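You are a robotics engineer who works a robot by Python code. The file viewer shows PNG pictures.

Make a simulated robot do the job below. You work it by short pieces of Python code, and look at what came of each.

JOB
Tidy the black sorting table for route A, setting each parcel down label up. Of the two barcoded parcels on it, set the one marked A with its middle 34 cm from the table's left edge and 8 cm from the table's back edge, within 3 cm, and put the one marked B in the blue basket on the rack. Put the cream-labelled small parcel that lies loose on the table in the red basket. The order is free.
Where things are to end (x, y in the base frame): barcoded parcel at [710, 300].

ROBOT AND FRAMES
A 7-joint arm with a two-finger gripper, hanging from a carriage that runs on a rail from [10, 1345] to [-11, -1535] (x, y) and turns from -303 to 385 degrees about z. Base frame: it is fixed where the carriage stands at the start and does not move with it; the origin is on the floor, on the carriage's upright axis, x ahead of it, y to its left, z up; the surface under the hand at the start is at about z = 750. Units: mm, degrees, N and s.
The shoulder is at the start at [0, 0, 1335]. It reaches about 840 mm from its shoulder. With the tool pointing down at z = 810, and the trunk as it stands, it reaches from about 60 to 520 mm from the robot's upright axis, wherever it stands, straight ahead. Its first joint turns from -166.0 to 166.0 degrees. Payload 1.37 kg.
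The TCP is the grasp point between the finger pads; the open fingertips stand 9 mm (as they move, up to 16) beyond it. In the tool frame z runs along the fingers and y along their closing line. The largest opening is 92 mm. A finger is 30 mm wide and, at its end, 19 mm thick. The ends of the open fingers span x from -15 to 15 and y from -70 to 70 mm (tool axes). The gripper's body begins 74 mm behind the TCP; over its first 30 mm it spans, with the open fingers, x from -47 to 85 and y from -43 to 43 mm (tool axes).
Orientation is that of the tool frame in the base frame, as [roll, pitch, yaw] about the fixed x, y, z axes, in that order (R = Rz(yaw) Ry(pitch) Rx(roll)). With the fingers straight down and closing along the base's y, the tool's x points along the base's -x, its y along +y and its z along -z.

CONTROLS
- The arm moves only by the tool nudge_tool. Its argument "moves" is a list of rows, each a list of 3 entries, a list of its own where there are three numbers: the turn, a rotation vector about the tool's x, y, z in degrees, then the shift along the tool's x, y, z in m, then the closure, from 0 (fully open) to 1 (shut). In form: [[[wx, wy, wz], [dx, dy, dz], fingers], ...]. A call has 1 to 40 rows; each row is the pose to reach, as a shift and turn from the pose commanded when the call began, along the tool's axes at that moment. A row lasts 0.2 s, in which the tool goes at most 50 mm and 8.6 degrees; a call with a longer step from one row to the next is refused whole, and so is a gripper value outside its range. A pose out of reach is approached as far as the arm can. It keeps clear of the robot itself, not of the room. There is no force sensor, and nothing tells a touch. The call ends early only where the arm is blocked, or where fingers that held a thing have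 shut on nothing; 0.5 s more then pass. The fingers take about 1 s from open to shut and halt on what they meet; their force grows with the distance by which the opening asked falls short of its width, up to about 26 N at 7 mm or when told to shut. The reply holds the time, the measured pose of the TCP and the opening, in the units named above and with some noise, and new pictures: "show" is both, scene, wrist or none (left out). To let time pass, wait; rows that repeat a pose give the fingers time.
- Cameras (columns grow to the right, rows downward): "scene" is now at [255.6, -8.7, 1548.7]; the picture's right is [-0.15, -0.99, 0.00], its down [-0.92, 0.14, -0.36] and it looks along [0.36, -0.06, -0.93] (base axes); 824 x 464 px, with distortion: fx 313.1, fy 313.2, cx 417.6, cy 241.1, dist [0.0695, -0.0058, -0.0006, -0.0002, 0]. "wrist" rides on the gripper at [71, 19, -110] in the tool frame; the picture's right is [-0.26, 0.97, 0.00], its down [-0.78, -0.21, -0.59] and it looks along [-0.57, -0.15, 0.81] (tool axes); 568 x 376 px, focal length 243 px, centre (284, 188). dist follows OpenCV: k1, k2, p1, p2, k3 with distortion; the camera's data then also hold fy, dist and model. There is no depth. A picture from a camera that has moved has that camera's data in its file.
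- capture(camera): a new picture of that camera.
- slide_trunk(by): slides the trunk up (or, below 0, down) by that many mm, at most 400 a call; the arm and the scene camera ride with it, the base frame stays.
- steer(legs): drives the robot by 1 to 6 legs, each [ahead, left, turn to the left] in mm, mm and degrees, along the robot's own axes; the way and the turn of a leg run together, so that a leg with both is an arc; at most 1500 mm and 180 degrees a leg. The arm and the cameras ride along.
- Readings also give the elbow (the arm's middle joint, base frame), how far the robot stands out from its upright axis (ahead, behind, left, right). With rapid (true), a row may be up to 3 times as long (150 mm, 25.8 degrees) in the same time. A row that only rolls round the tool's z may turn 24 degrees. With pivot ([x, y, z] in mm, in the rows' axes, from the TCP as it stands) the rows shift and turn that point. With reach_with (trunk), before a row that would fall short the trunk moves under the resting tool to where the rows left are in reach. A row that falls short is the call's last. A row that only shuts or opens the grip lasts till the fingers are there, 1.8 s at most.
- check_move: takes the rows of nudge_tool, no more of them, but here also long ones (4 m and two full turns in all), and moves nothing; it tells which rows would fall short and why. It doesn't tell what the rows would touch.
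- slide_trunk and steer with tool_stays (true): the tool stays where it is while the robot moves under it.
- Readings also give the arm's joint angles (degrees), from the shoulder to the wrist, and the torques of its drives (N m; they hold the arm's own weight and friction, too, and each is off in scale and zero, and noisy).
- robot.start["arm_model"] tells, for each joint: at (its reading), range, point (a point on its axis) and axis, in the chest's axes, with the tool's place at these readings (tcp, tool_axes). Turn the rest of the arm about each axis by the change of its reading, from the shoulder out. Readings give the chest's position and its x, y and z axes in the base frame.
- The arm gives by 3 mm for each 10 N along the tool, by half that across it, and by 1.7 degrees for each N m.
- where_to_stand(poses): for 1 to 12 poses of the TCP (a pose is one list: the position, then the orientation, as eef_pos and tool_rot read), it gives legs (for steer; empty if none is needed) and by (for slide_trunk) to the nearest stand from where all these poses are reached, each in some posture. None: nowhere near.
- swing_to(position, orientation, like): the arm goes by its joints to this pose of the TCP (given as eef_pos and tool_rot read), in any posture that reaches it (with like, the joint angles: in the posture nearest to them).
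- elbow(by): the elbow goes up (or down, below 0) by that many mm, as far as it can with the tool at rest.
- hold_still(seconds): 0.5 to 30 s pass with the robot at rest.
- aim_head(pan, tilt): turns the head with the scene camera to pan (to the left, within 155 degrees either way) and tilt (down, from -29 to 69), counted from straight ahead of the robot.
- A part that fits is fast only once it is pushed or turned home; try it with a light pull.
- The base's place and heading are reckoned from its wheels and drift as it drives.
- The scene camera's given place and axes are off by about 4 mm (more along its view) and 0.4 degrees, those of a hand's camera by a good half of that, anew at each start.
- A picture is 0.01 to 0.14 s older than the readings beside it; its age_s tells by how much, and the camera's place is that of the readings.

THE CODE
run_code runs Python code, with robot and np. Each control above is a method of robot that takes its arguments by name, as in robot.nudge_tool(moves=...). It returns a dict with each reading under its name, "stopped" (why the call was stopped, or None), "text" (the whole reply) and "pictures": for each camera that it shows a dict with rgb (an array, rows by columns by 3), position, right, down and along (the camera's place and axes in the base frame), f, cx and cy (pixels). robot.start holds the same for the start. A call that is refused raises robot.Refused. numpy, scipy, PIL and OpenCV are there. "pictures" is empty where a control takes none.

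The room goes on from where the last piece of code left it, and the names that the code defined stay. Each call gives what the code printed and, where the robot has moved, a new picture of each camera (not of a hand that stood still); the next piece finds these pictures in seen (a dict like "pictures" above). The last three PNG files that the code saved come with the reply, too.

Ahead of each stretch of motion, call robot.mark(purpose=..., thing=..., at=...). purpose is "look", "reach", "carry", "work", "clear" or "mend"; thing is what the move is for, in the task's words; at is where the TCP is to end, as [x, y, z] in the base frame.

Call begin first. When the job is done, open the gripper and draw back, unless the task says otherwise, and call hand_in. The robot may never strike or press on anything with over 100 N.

Request:
begin()

```text
The code runs in /workdir/runs/start0.
t: 0.0
eef_pos: [423.8, 195.4, 1052.6]
tool_rot: [-180.0, 0.0, -180.0]
opening: 91.5
joint angles: [-32.2, 8.7, 69.5, 37.0, 0.0, -115.2, 32.2]
joint torques: [0.81, 13.46, 14.11, 6.85, -0.97, -0.01, 0.01]
elbow: [153.7, 97.2, 1181.1]
trunk travel left (down, up): [-373.0, 287.0]
robot x, y, heading: [-0.2, -5.0, 0.0]
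stands out: [470.0, 94.0, 296.0, 120.0]
chest position: [-0.3, 0.7, 1335.5]
chest axes: [[1.0, 0.0, 0.0], [0.0, 1.0, 0.0], [0.0, 0.0, 1.0]]
head pan, tilt: [-8.9, 68.8]
at 0 s; pictures: scene, wrist
```

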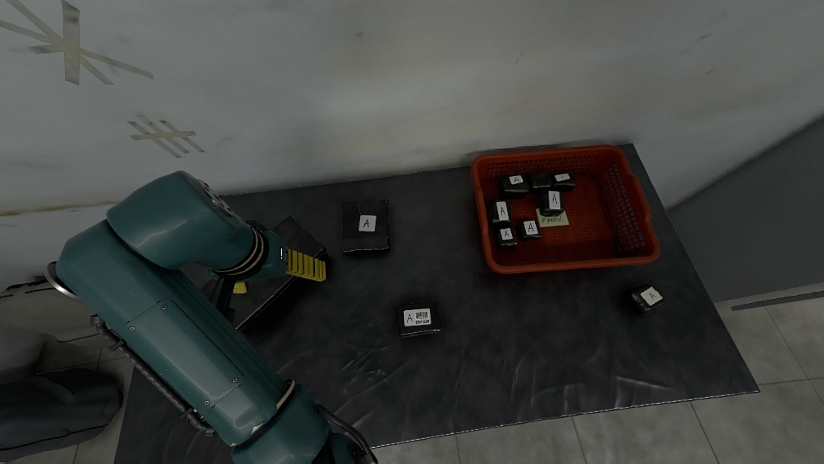

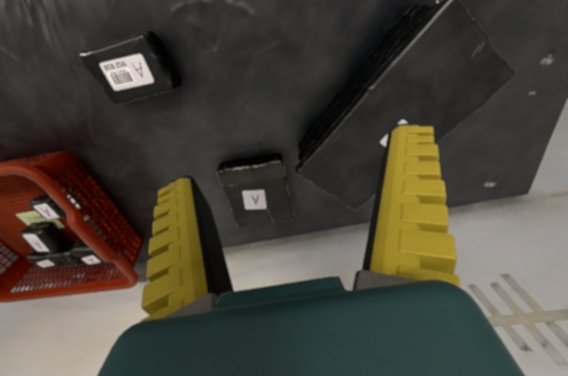

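```python
import numpy as np, cv2
from PIL import Image
s=robot.start
for k,v in s.items():
    if k not in('pictures',): print(k,':',v)
for c,p in s['pictures'].items():
    print(c,{k:(v if k!='rgb' else v.shape) for k,v in p.items()})
def save(p,name,box=None,sc=2,gain=1.0):
    im=p['rgb'] if isinstance(p,dict) else p
    if box: im=im[box[1]:box[3],box[0]:box[2]]
    im=cv2.resize(im,None,fx=sc,fy=sc,interpolation=cv2.INTER_CUBIC)
    if gain!=1: im=(255*(im/255.)**(1/gain)).astype(np.uint8)
    Image.fromarray(im).save(name)
save(s['pictures']['scene'],'a.png',gain=1.5)
save(s['pictures']['wrist'],'b.png',gain=1.2)
```

```text
stopped : None
text : t: 0.0
eef_pos: [423.8, 195.4, 1052.6]
tool_rot: [-180.0, 0.0, -180.0]
opening: 91.5
joint angles: [-32.2, 8.7, 69.5, 37.0, 0.0, -115.2, 32.2]
joint torques: [0.81, 13.46, 14.11, 6.85, -0.97, -0.01, 0.01]
elbow: [153.7, 97.2, 1181.1]
trunk travel left (down, up): [-373.0, 287.0]
robot x, y, heading: [-0.2, -5.0, 0.0]
stands out: [470.0, 94.0, 296.0, 120.0]
chest position: [-0.3, 0.7, 1335.5]
chest axes: [[1.0, 0.0, 0.0], [0.0, 1.0, 0.0], [0.0, 0.0, 1.0]]
head pan, tilt: [-8.9, 68.8]
t : 0.0
eef_pos : [423.8, 195.4, 1052.6]
tool_rot : [-180.0, 0.0, -180.0]
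opening : 91.5
joint angles : [-32.2, 8.7, 69.5, 37.0, 0.0, -115.2, 32.2]
joint torques : [0.81, 13.46, 14.11, 6.85, -0.97, -0.01, 0.01]
elbow : [153.7, 97.2, 1181.1]
trunk travel left (down, up) : [-373.0, 287.0]
robot x, y, heading : [-0.2, -5.0, 0.0]
stands out : [470.0, 94.0, 296.0, 120.0]
chest position : [-0.3, 0.7, 1335.5]
chest axes : [[1.0, 0.0, 0.0], [0.0, 1.0, 0.0], [0.0, 0.0, 1.0]]
head pan, tilt : [-8.9, 68.8]
arm_model : {'at': [-32.19, 8.65, 69.48, 37.04, 0.0, -115.16, 32.19], 'range': [[-164.0, 164.0], [-66.0, 124.0], [-26.0, 95.0], [2.0, 147.0], [-164.0, 164.0], [-115.0, 115.0], [-172.0, 172.0]], 'point': [[0.0, 0.0, 98.3], [0.0, 0.0, 0.0], [19.8, 12.5, -154.1], [155.0, 97.6, -151.8], [239.1, 150.5, -143.9], [422.9, 194.9, -59.7], [422.9, 194.9, -129.7]], 'axis': [[0.0, 0.0, -1.0], [0.5327, -0.8463, 0.0], [0.5327, -0.8463, 0.0], [0.5327, -0.8463, 0.0], [0.7659, 0.4821, 0.4253], [0.5327, -0.8463, 0.0], [0.0001, 0.0, -1.0]], 'slides': [False, False, False, False, False, False, False], 'tcp': [422.9, 194.9, -282.7], 'tool_axes': [[-1.0, 0.0001, -0.0001], [0.0001, 1.0, 0.0], [0.0001, 0.0, -1.0]]}
scene {'position': array([ 255.6,   -8.7, 1548.7]), 'right': array([-0.1544, -0.988 ,  0.    ]), 'down': array([-0.9209,  0.1439, -0.3624]), 'along': array([ 0.358 , -0.0559, -0.932 ]), 'f': 313.1, 'cx': 417.6, 'cy': 241.1, 'fy': 313.2, 'dist': array([ 0.0695, -0.0058, -0.0006, -0.0002,  0.    ]), 'model': 'radial', 'age_s': 0.103, 'rgb': (464, 824, 3)}
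wrist {'position': array([ 351.6,  213.5, 1161.8]), 'right': array([0.2634, 0.9648, 0.0014]), 'down': array([ 0.7786, -0.2133,  0.5902]), 'along': array([ 0.5697, -0.1543, -0.8073]), 'f': 243.2, 'cx': 284.0, 'cy': 188.0, 'age_s': 0.09, 'rgb': (376, 568, 3)}
at 0 s; pictures: a.png, b.png
```

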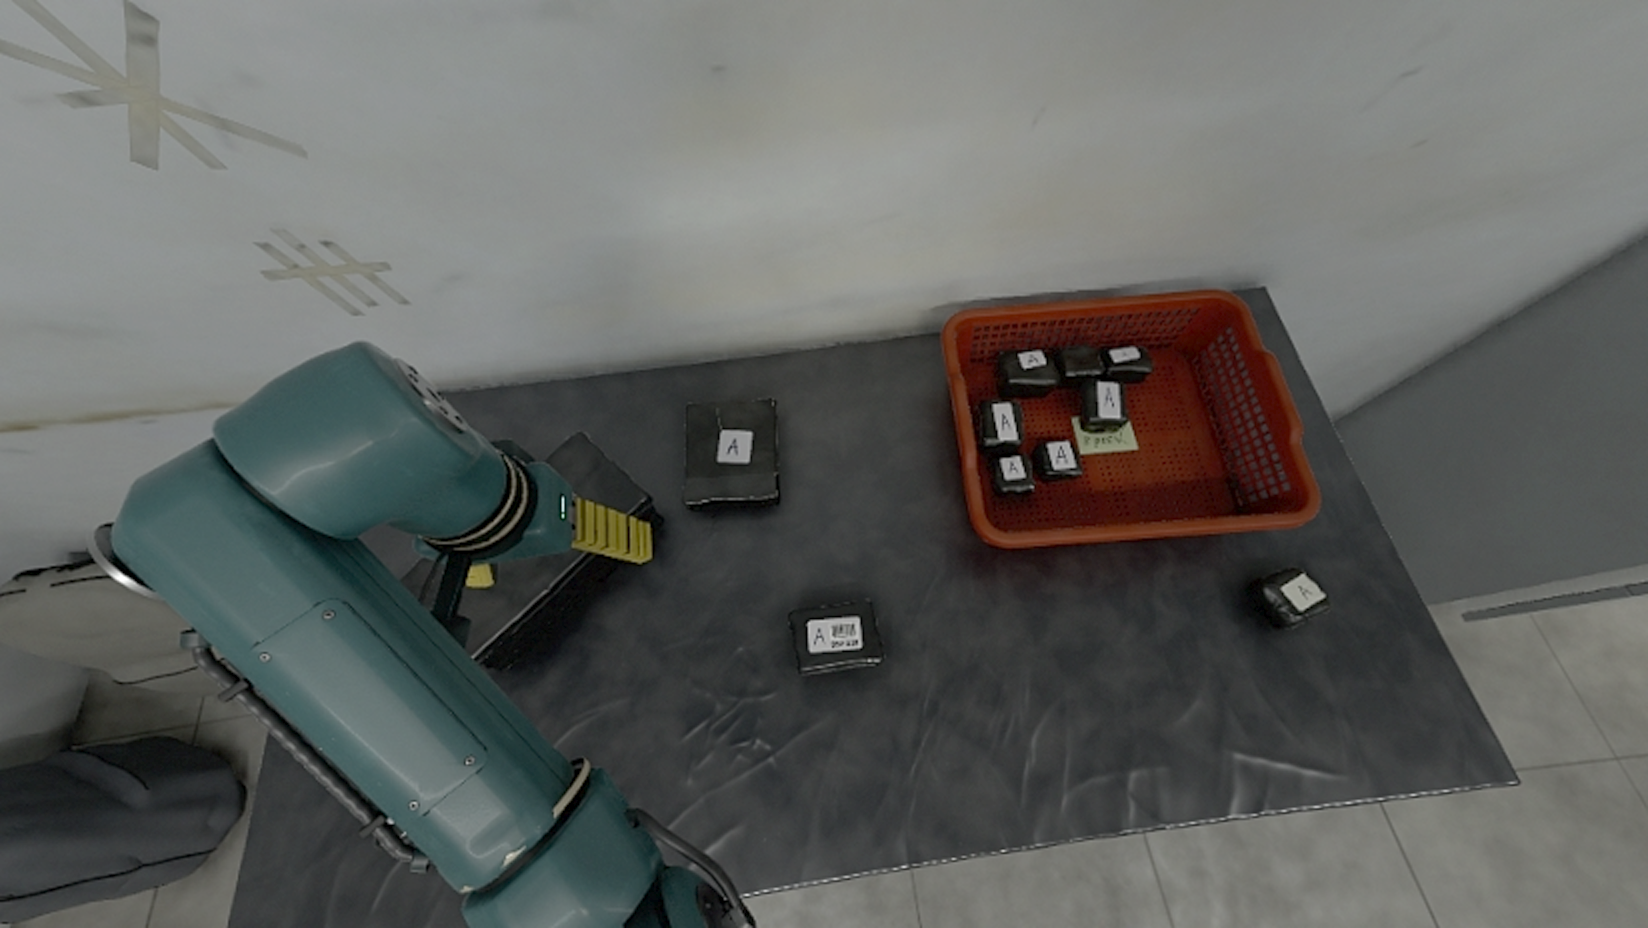

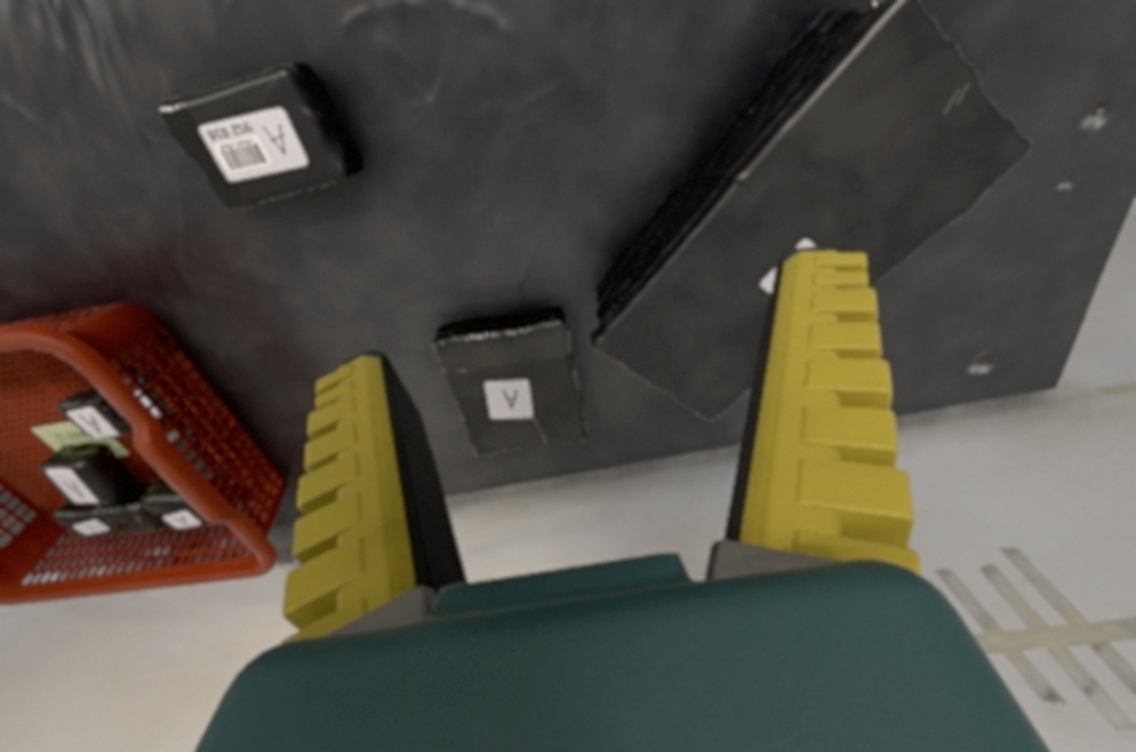

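```python
from scipy.spatial.transform import Rotation as Rot
np.set_printoptions(precision=1,suppress=True)
def KD(p):
    K=np.array([[p['f'],0,p['cx']],[0,p.get('fy',p['f']),p['cy']],[0,0,1.]])
    return K,np.array(p.get('dist',np.zeros(5)),float)
def CR(p): return np.array([p['right'],p['down'],p['along']]).T
def ray(p,u,v):
    K,D=KD(p)
    q=cv2.undistortPointsIter(np.array([[[u,v]]],float),K,D,None,None,(cv2.TERM_CRITERIA_COUNT|cv2.TERM_CRITERIA_EPS,100,1e-9))[0,0]
    d=CR(p)@np.array([q[0],q[1],1]); return d/np.linalg.norm(d)
def at(p,u,v,z):
    d=ray(p,u,v);o=np.array(p['position']);return o+d*(z-o[2])/d[2]
def proj(p,X):
    X=np.atleast_2d(np.array(X,float));K,D=KD(p)
    c=(X-p['position'])@CR(p)
    return cv2.projectPoints(c,np.zeros(3),np.zeros(3),K,D)[0][:,0]
def tri(*obs):
    A=np.zeros((3,3));b=np.zeros(3)
    for p,u,v in obs:
        d=ray(p,u,v);M=np.eye(3)-np.outer(d,d);A+=M;b+=M@p['position']
    X=np.linalg.solve(A,b)
    return X,[round(float(np.linalg.norm(np.cross(X-p['position'],ray(p,u,v)))),1) for p,u,v in obs]
S0=s['pictures']['scene'];W0=s['pictures']['wrist']
print('Abar label',tri((S0,417,317),(W0,126.5,72)))
print('A label',tri((S0,367.3,223),(W0,254.3,199.3)))
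for n,(u,v) in dict(tblBR=(633,143.5),tblFR=(759.5,391),tblF=(375,447),tblB=(230,195),tblL=(116,460),tblL2=(134,366)).items(): print(n,at(S0,u,v,750))
for n,(u,v) in dict(BL=(528,193),B=(225,247),L=(567,101)).items(): print(n,at(W0,u,v,750))
print('cream',at(S0,651,296,790))
print('big',tri((S0,325,249),(W0,297,169.5)),tri((S0,290,216),(W0,355,210)))
save(S0,'a.png',(380,280,460,350),10,1.6)
save(S0,'b.png',(610,265,690,335),10,1.6)
save(W0,'c.png',(60,10,200,120),7,1.4)
```

```text
Abar label (array([359.7, -23.5, 779.8]), [1.6, 1.6])
A label (array([629.1,  73.2, 777.5]), [4.6, 4.6])
tblBR [ 772.1 -742.1  750. ]
tblFR [ 102.9 -735.4  750. ]
tblF [111.  105.8 750. ]
tblB [782.3 446.  750. ]
tblL [185.4 622.  750. ]
tblL2 [361.9 623.  750. ]
BL [792.6 633.4 750. ]
B [782.1 -59.3 750. ]
L [593.7 636.6 750. ]
cream [ 324.9 -575.9  790. ]
big (array([552.6, 177.2, 826.2]), [5.4, 5.4]) (array([640.3, 252.4, 852.2]), [6.6, 6.6])
at 0 s; pictures: a.png, b.png, c.png
```

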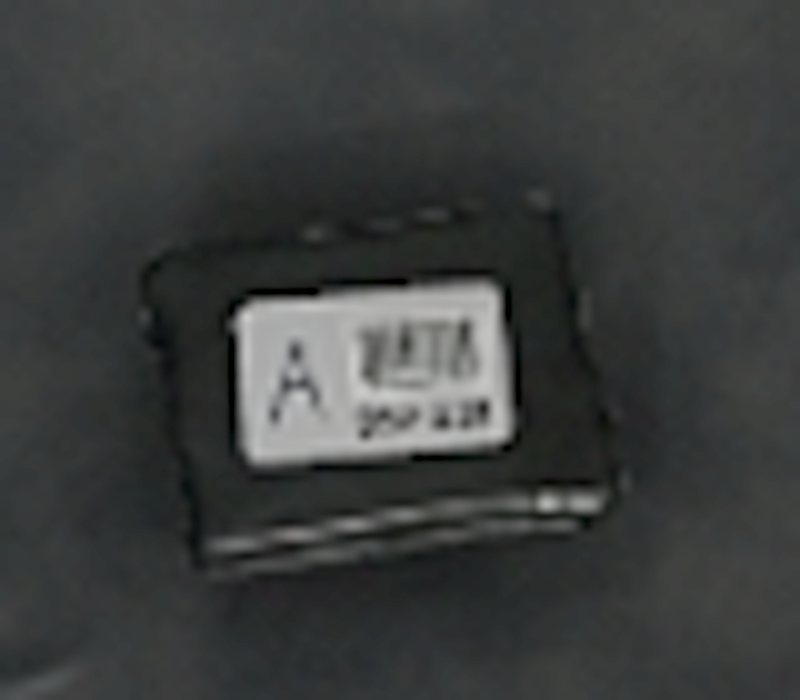

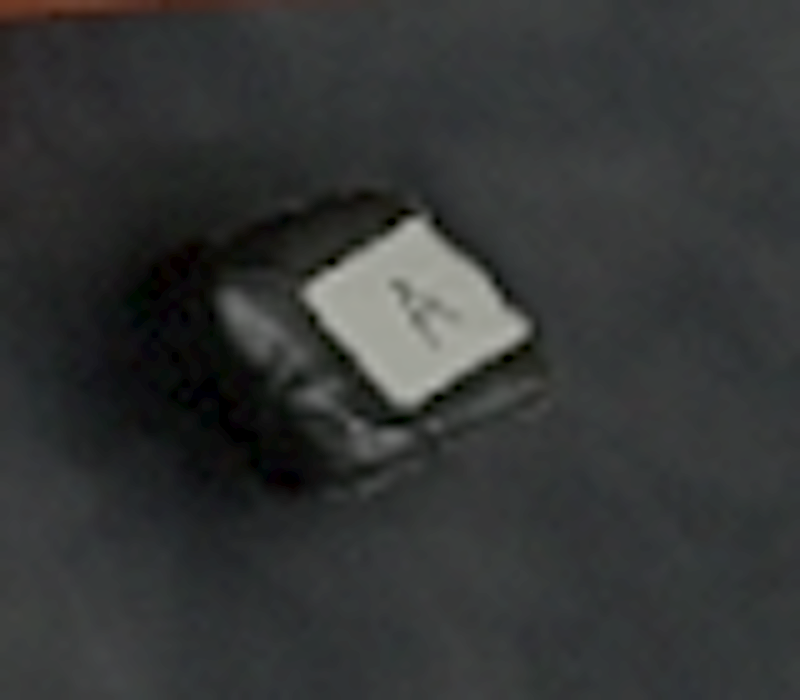

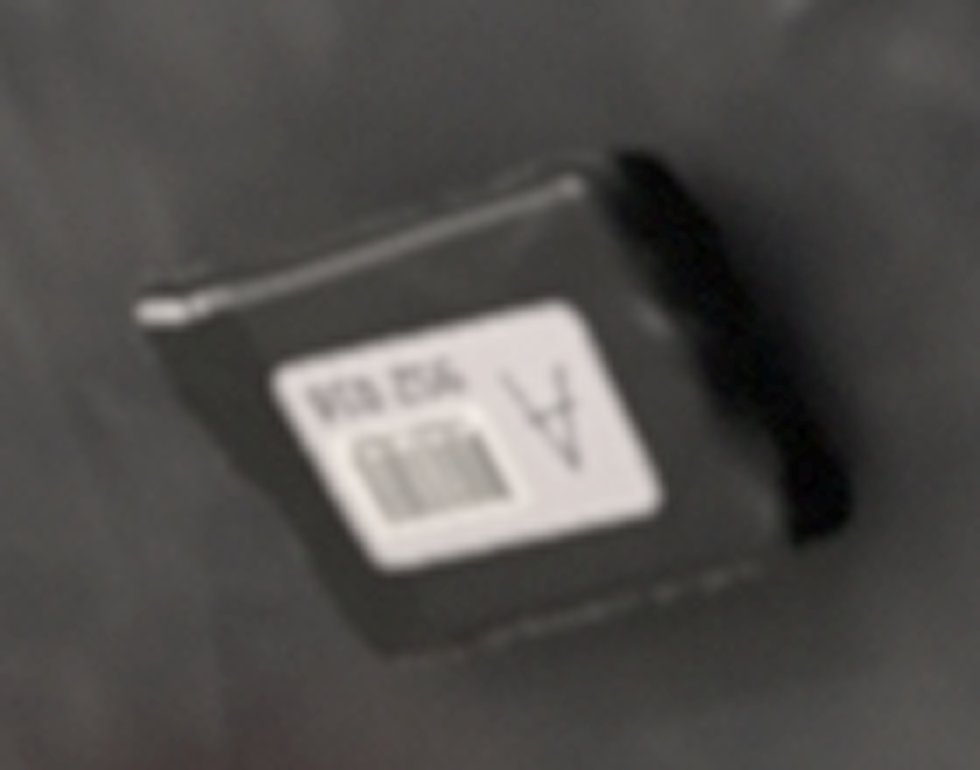

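```python
robot.mark(purpose="look",thing="blue basket on the rack",at=s['eef_pos'])
r=robot.aim_head(pan=-110,tilt=42)
print(r['text'])
S1=r['pictures']['scene'];save(S1,'a.png',gain=1.4)
```

```text
t: 2.2
eef_pos: [423.8, 195.3, 1052.6]
tool_rot: [-180.0, 0.0, -180.0]
opening: 91.5
joint angles: [-32.2, 8.7, 69.5, 37.0, 0.0, -115.2, 32.2]
joint torques: [0.89, 13.46, 14.12, 6.75, -0.94, 0.0, 0.01]
elbow: [153.7, 97.2, 1181.1]
trunk travel left (down, up): [-373.0, 287.0]
robot x, y, heading: [-0.2, -5.0, 0.0]
stands out: [470.0, 94.0, 296.0, 124.0]
chest position: [-0.3, 0.7, 1335.5]
chest axes: [[1.0, 0.0, 0.0], [0.0, 1.0, 0.0], [0.0, 0.0, 1.0]]
head pan, tilt: [-110.0, 42.1]
at 2 s; pictures: scene, wrist, a.png
```

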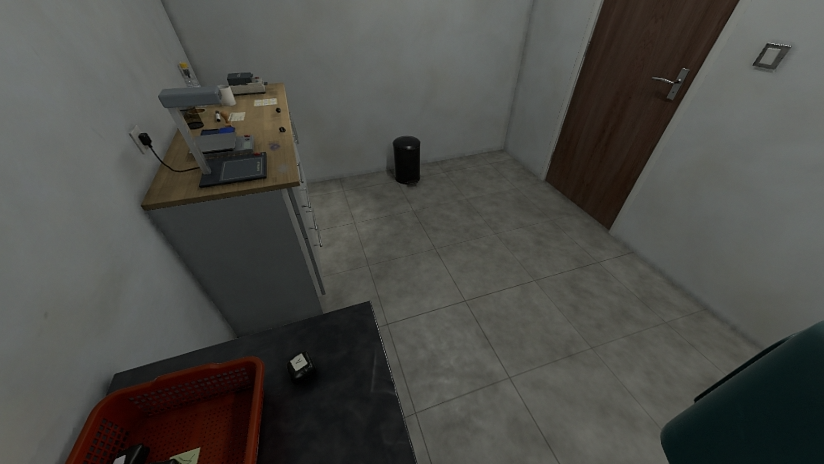

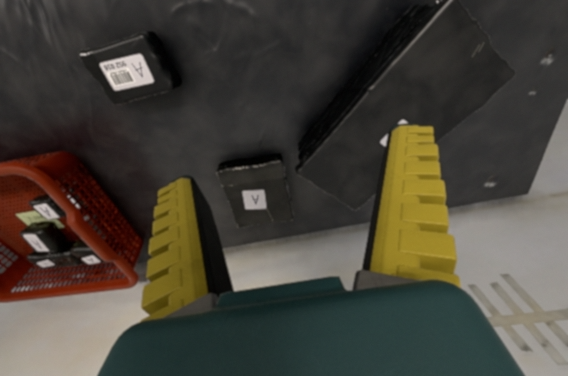

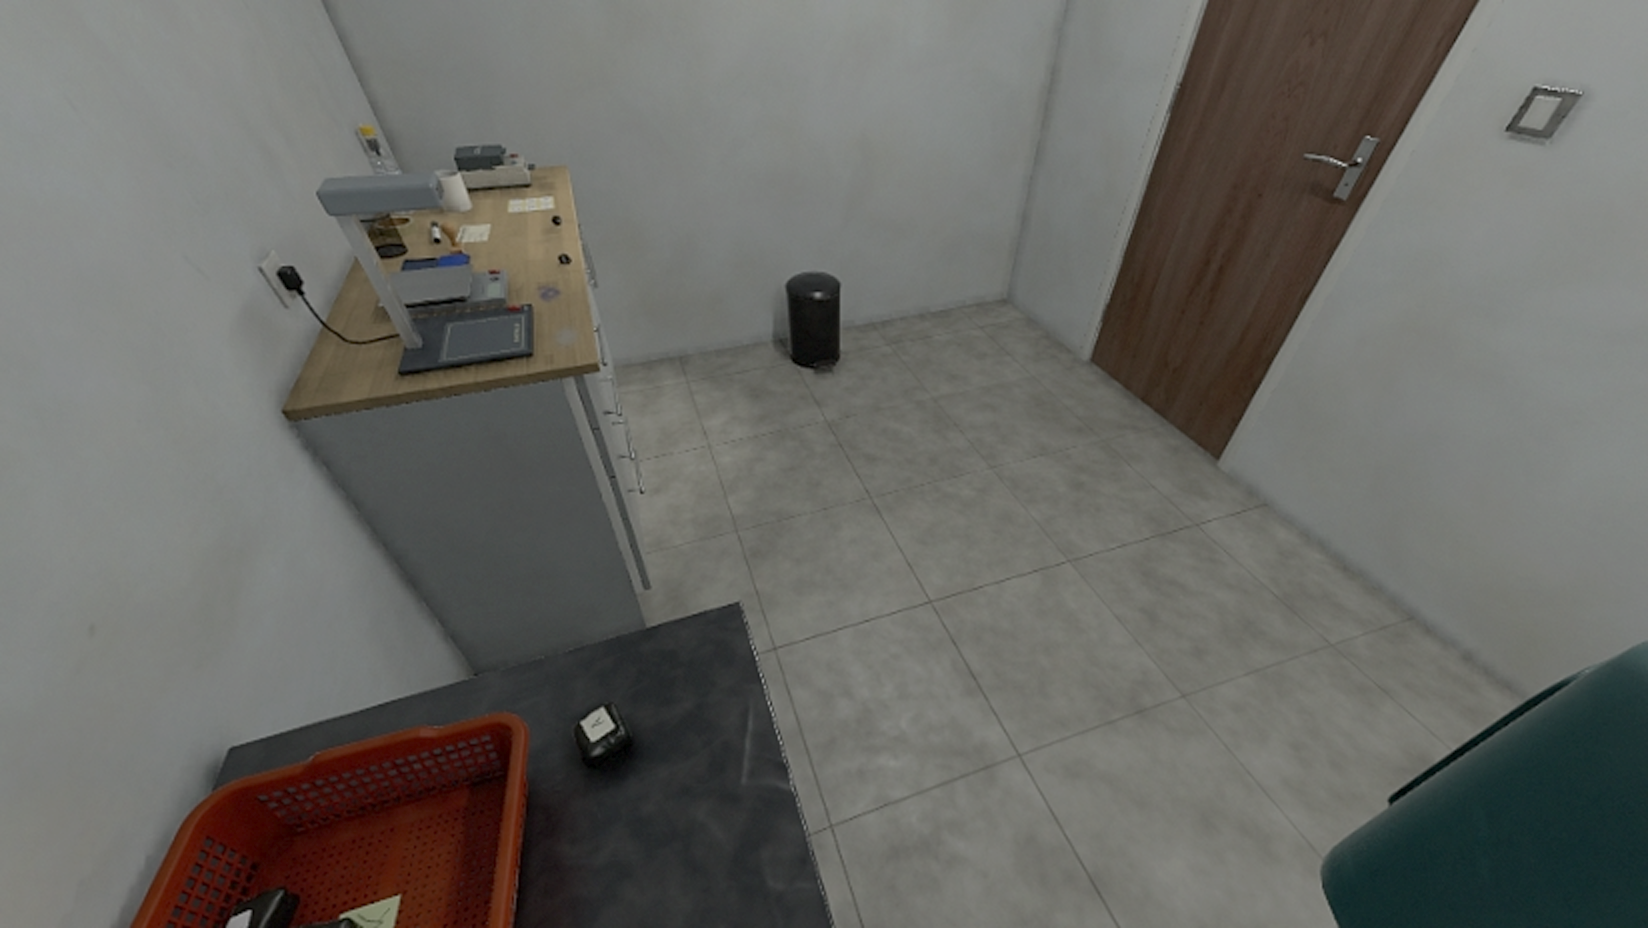

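```python
r=robot.aim_head(pan=95,tilt=45)
S2=r['pictures']['scene'];save(S2,'a.png',gain=1.4)
print(S1['position'],S2['position'])
```

```text
[ 171.   -79.3 1582.1] [ 192.7   81.9 1577.9]
at 6 s; pictures: scene, wrist, a.png
```

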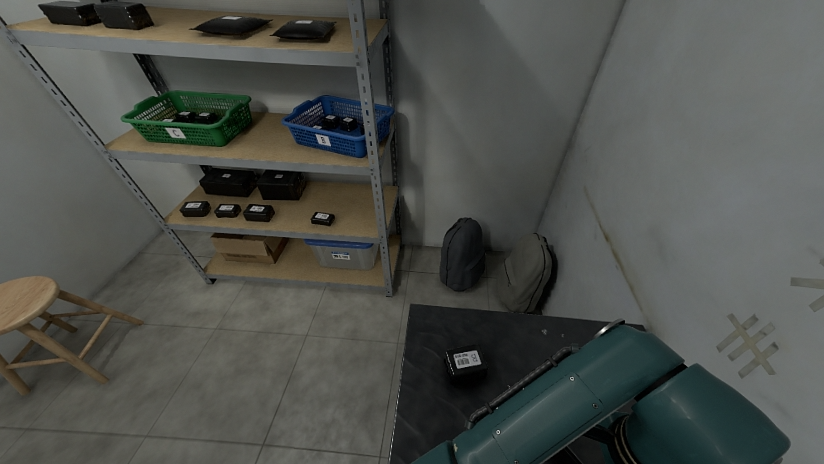

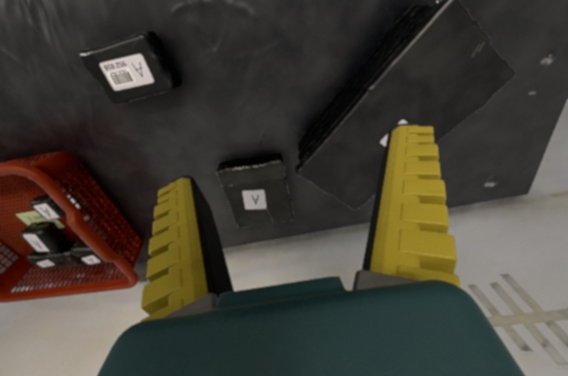

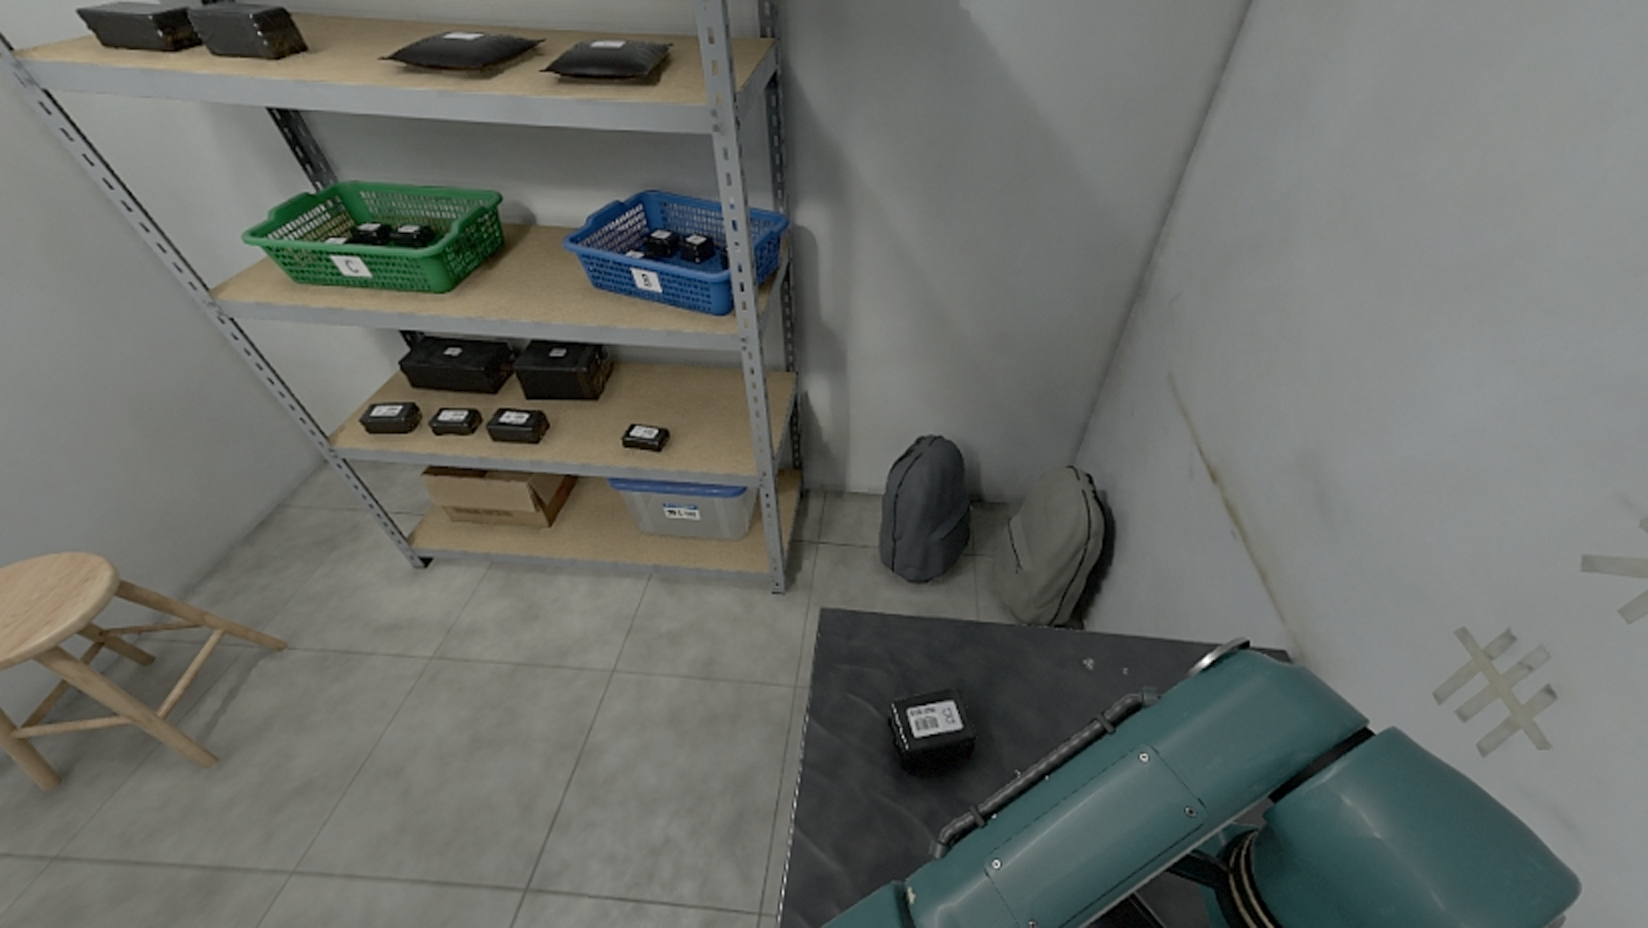

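```python
save(S2,'a.png',(430,330,510,400),10,1.6)
save(S2,'b.png',(270,70,410,190),7,1.5)
print('feet',at(S2,389.5,296,0),at(S2,209,284,0), 'wall',at(S2,420,246,0),at(S2,500,251,0))
def aty(p,u,v,y):
    d=ray(p,u,v);o=np.array(p['position']);return o+d*(y-o[1])/d[1]
yf=at(S2,389.5,296,0)[1]
for n,(u,v) in dict(s1=(376,238),s2top=(367,168),s2bot=(367,176),s3top=(354,53),s3bot=(354,67)).items(): print(n,aty(S2,u,v,yf))
print('table FL',at(S2,410.5,304,750),at(S2,642,325,750))
print('cream',tri((S0,651.5,296),(S1,298.8,361.5)))
print('B',at(S2,467,359,800))
# ortho view of table
def ortho(p,z,x0,x1,y0,y1,sc=2,gain=1.6,grid=50):
    xs=np.arange(x1,x0,-1/sc);ys=np.arange(y1,y0,-1/sc)
    Y,X=np.meshgrid(ys,xs)
    P=np.stack([X.ravel(),Y.ravel(),np.full(X.size,z)],1)
    c=(P-p['position'])@CR(p);K,D=KD(p)
    a=c[:,0]/c[:,2];b=c[:,1]/c[:,2];r2=a*a+b*b
    f=1+D[0]*r2+D[1]*r2**2+D[4]*r2**3
    u=K[0,0]*(a*f+2*D[2]*a*b+D[3]*(r2+2*a*a))+K[0,2];v=K[1,1]*(b*f+D[2]*(r2+2*b*b)+2*D[3]*a*b)+K[1,2]
    bad=(c[:,2]<=0)|(r2>5);u[bad]=-10
    im=cv2.remap(p['rgb'],u.reshape(X.shape).astype('f4'),v.reshape(X.shape).astype('f4'),cv2.INTER_CUBIC)
    im=(255*(im/255.)**(1/gain)).astype(np.uint8)
    ov=im.copy()
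    for x in range(int(np.ceil(x0/grid))*grid,int(x1)+1,grid):
        r=int((x1-x)*sc);cv2.line(ov,(0,r),(im.shape[1],r),(0,255,255),1)
    for y in range(int(np.ceil(y0/grid))*grid,int(y1)+1,grid):
        c=int((y1-y)*sc);cv2.line(ov,(c,0),(c,im.shape[0]),(0,255,255),1)
    im=cv2.addWeighted(im,.8,ov,.2,0)
    for x in range(int(np.ceil(x0/grid))*grid,int(x1)+1,grid): cv2.putText(im,str(x),(2,int((x1-x)*sc)-2),0,.4,(255,255,0),1)
    for y in range(int(np.ceil(y0/grid))*grid,int(y1)+1,grid): cv2.putText(im,str(y),(int((y1-y)*sc)+2,12),0,.4,(255,255,0),1)
    return im
Image.fromarray(np.vstack([ortho(W0,800,300,820,0,660,1.3),ortho(S0,800,300,820,0,660,1.3)])).save('c.png')
```

```text
feet [ -75.3 1172.9    0. ] [-1184.8  1173.      0. ] wall [  73.5 1609.7    0. ] [ 626.  1610.9    0. ]
s1 [-112.1 1172.9  488.1]
s2top [-110.6 1172.9  885.2]
s2bot [-115.1 1172.9  847.2]
s3top [-101.7 1172.9 1287.6]
s3bot [-107.7 1172.9 1249.4]
table FL [121.7 630.5 750. ] [790.9 625.6 750. ]
cream (array([ 320.4, -556. ,  814.7]), [2.8, 2.8])
B [285.8 448.1 800. ]
at 6 s; pictures: a.png, b.png, c.png
```

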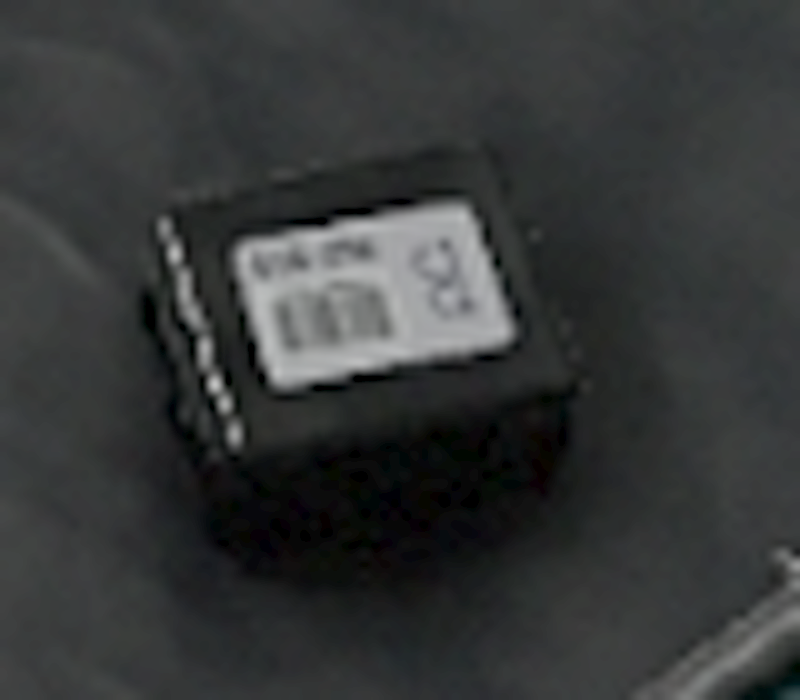

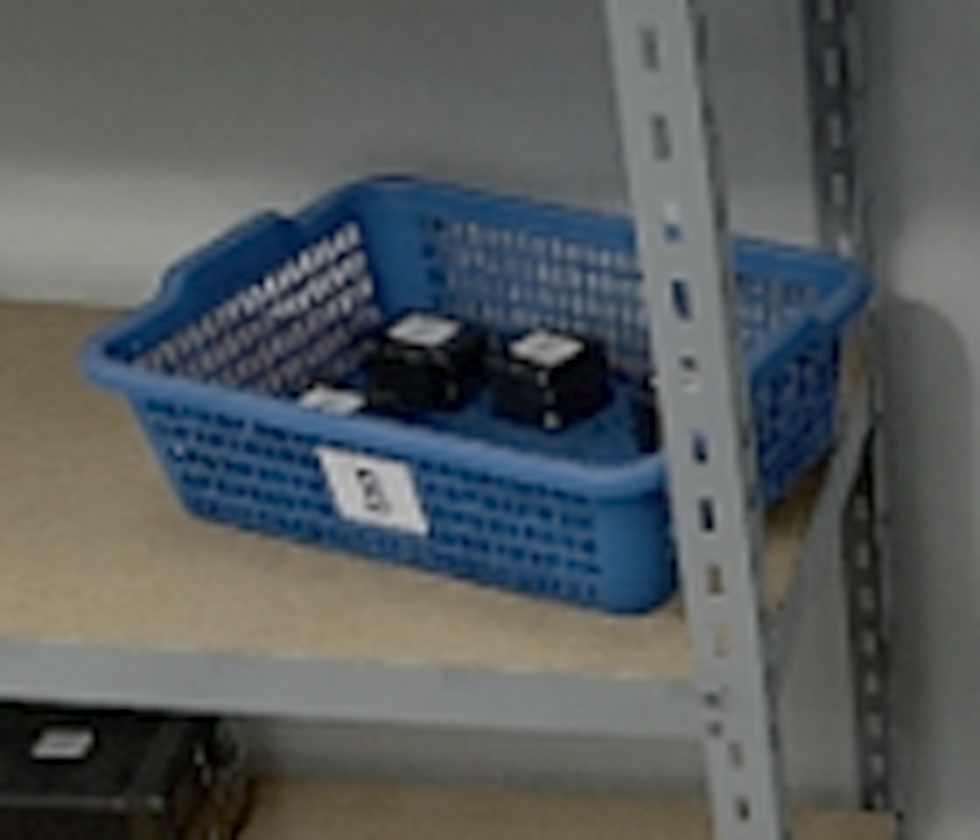

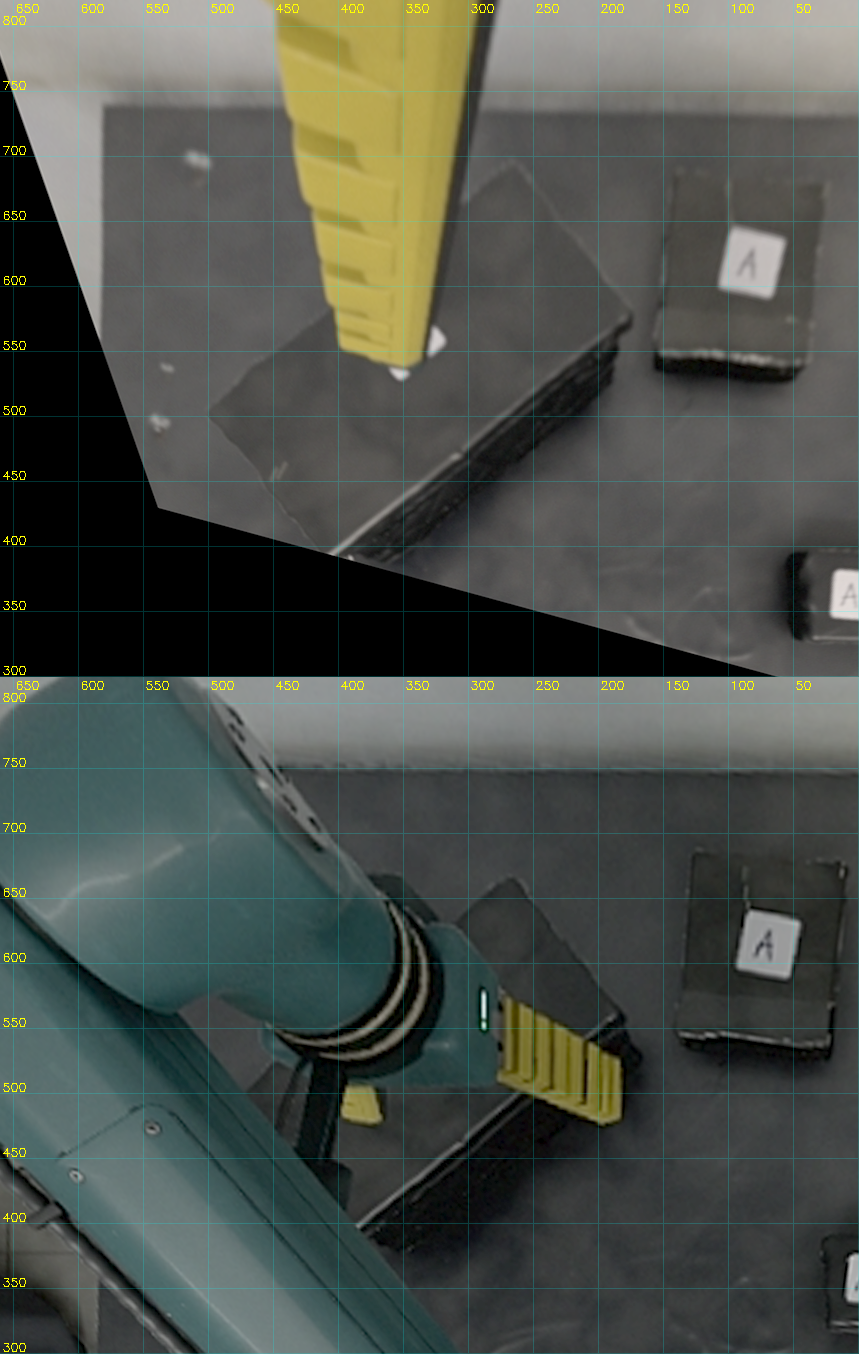

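```python
def RT(r): return Rot.from_euler('xyz',r['tool_rot'],degrees=True).as_matrix()
def intool(p,r,u,v,xplane):
    R=RT(r);o=R.T@(np.array(p['position'])-r['eef_pos']);d=R.T@ray(p,u,v)
    return o+d*(xplane-o[0])/d[0]
for n,(u,v) in dict(Rtip_in=(391,130),Rtip_out=(433,127),Rbase_in=(364,269),Rbase_out=(457,278),Ltip_in=(191,178),Ltip_out=(158,190),Lbase_in=(208,292),Lbase_out=(143,300)).items(): print(n,intool(W0,s,u,v,15))
save(W0,'a.png',(120,100,480,340),4,1.4)
save(S0,'b.png',(160,180,350,345),7,1.7)
Image.fromarray(np.hstack([ortho(S0,780,280,440,-110,60,3,grid=20),ortho(W0,780,280,440,-110,60,3,grid=20),ortho(S2,805,205,365,360,530,3,grid=20)])).save('c.png')
```

```text
Rtip_in [15.  54.8 -0.8]
Rtip_out [15.  70.4 -7.3]
Rbase_in [ 15.   23.8 -71.1]
Rbase_out [ 15.   42.9 -77. ]
Ltip_in [ 15.  -49.2  -0.3]
Ltip_out [ 15.  -67.2  -4.7]
Lbase_in [ 15.  -20.  -70.5]
Lbase_out [ 15.  -41.8 -69.6]
at 6 s; pictures: a.png, b.png, c.png
```

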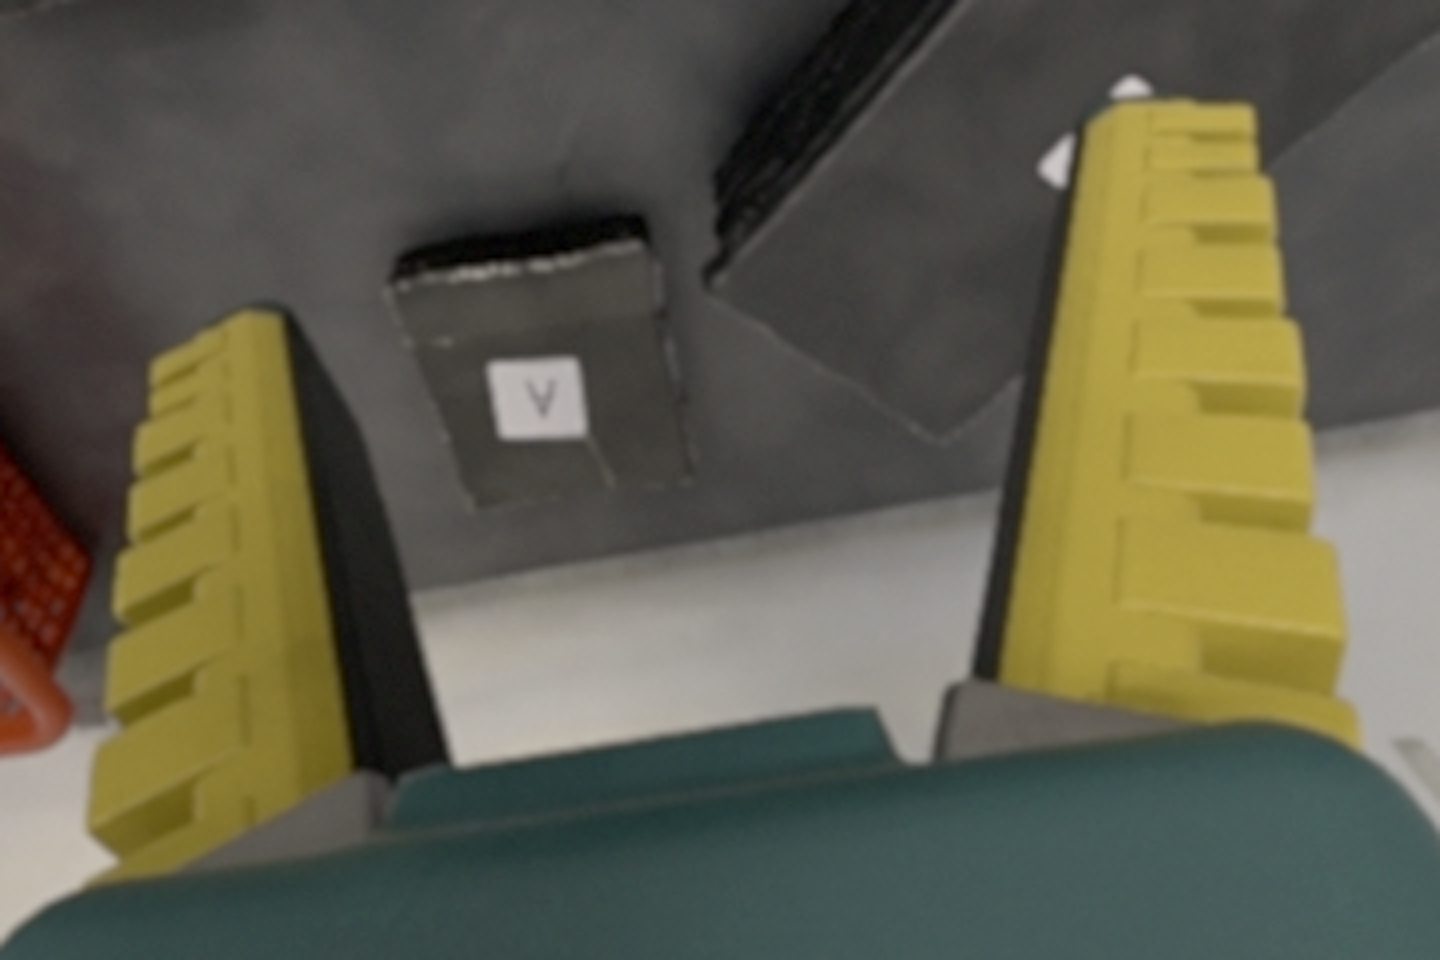

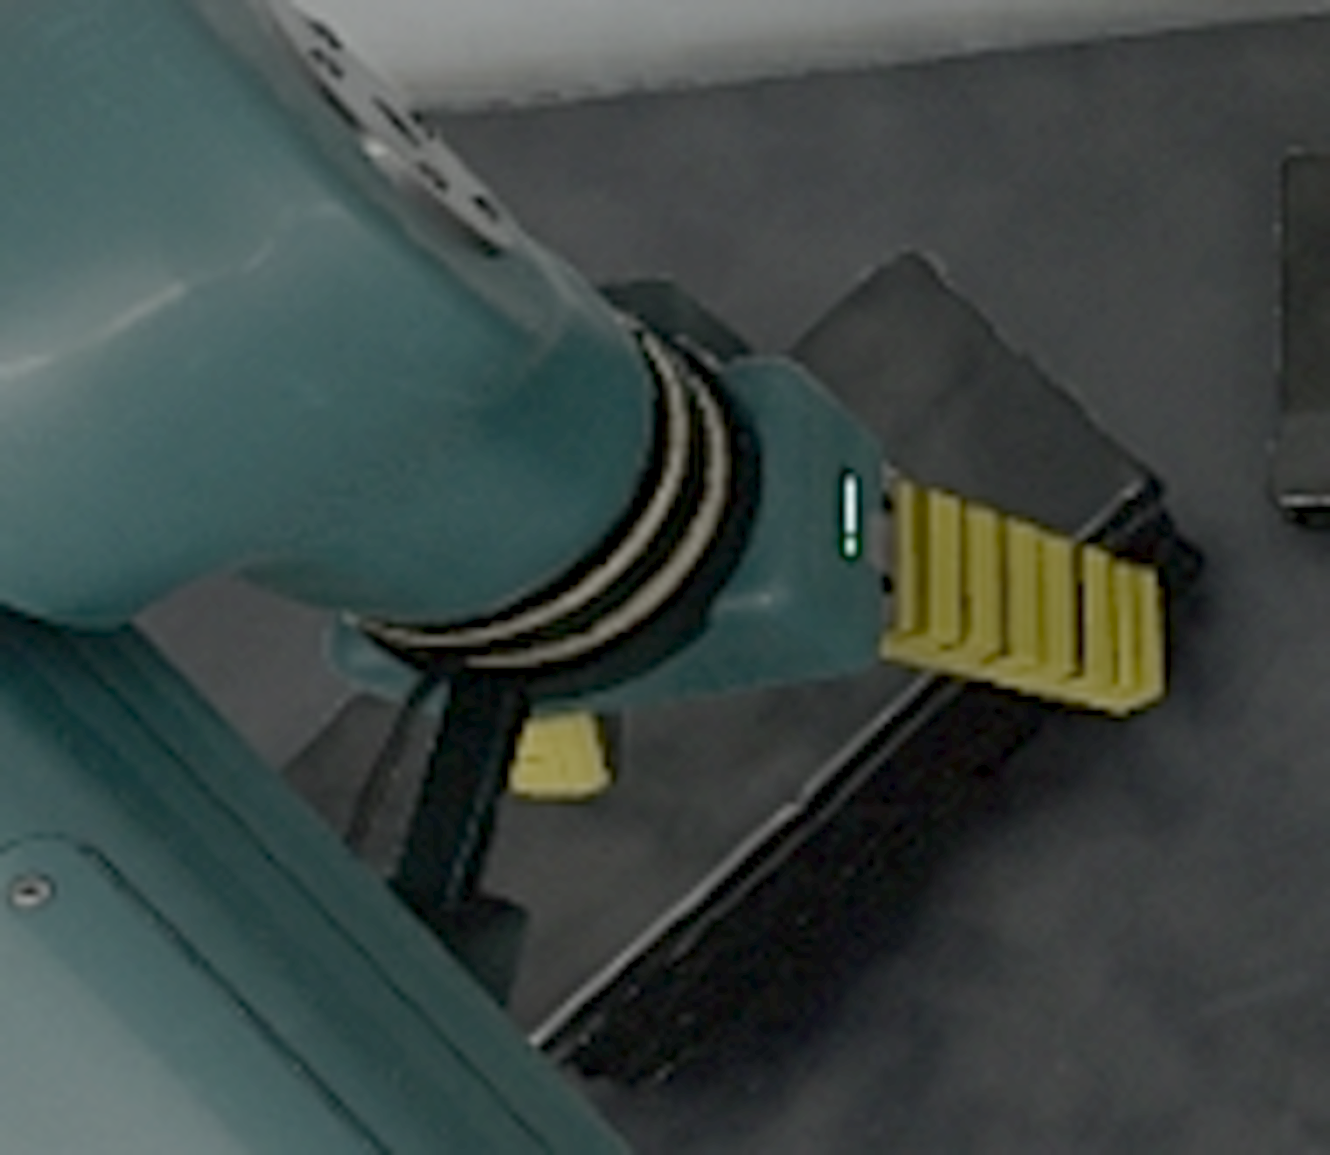

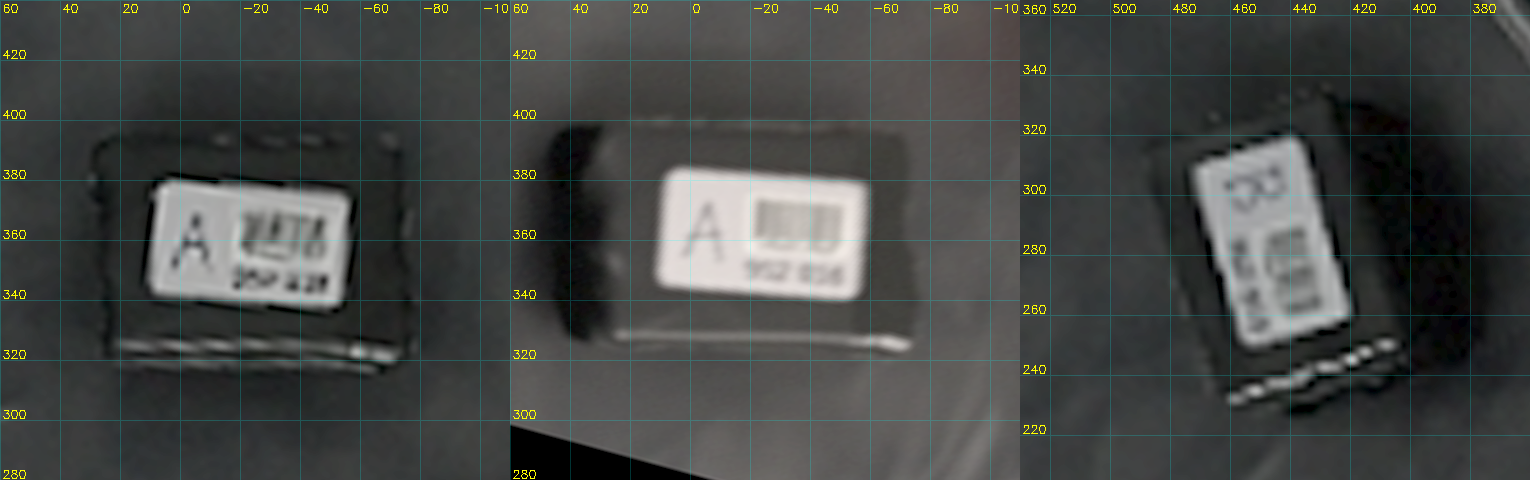

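```python
from scipy.optimize import least_squares
AM=s['arm_model'];Q0=np.array(AM['at']);RG=np.array(AM['range']);PT=np.array(AM['point']);AX=np.array(AM['axis'])
def fk(q,chest=(0,0,1335.5),head=0):
    R=Rot.from_euler('z',head,degrees=True).as_matrix();t=np.array(chest,float);pts=[]
    for i in range(7):
        pts.append(R@PT[i]+t)
        Ri=Rot.from_rotvec(AX[i]/np.linalg.norm(AX[i])*np.radians(q[i]-Q0[i])).as_matrix()
        t=t+R@(PT[i]-Ri@PT[i]);R=R@Ri
    return R@np.array(AM['tcp'])+t,R@np.array(AM['tool_axes']).T,np.array(pts)
def ik(P,R,chest,head=0,q0=None):
    q0=np.clip(Q0 if q0 is None else np.array(q0,float),RG[:,0]+.1,RG[:,1]-.1)
    def f(q):
        p,r,_=fk(q,chest,head)
        return np.r_[p-P,Rot.from_matrix(r@R.T).as_rotvec()*300,(q-q0)*.01]
    o=least_squares(f,q0,bounds=(RG[:,0],RG[:,1]))
    return o.x,float(np.linalg.norm(o.fun[:6]))
def ori(xaz,tilt=0):
    # tool x points to azimuth xaz; positive tilt: fingers lean out toward xaz (camera on top)
    a=np.radians(xaz);t=np.radians(tilt);h=np.array([np.cos(a),np.sin(a),0]);up=np.array([0,0,1.])
    z=h*np.sin(t)-up*np.cos(t);x=h*np.cos(t)+up*np.sin(t)
    return np.array([x,np.cross(z,x),z]).T
print(fk(Q0)[0],ori(180))
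print('rim FR',tri((S0,655,256),(S1,260,358)),'tbl FR',tri((S0,759.5,391),(S1,369.5,301)),'tbl BR',tri((S0,633,143.5),(S1,114.5,373.5)))
Image.fromarray(np.hstack([ortho(S0,805,250,400,-630,-470,4,grid=20),ortho(S1,805,250,400,-630,-470,4,grid=20)])).save('a.png')
Image.fromarray(np.hstack([ortho(S0,860,300,800,-720,-150,1.4),ortho(S1,860,300,800,-720,-150,1.4)])).save('b.png')
Image.fromarray(np.hstack([ortho(S0,755,300,800,-720,-150,1.4),ortho(S1,755,300,800,-720,-150,1.4)])).save('c.png')
```

```text
[ 422.9  194.9 1052.8] [[-1.  0. -0.]
 [ 0.  1.  0.]
 [ 0.  0. -1.]]
rim FR (array([ 405.9, -590. ,  831.3]), [3.3, 3.3]) tbl FR (array([ 107.4, -701.5,  784. ]), [3.1, 3.1]) tbl BR (array([ 750.9, -713.4,  778.1]), [2.8, 2.8])
at 6 s; pictures: a.png, b.png, c.png
```

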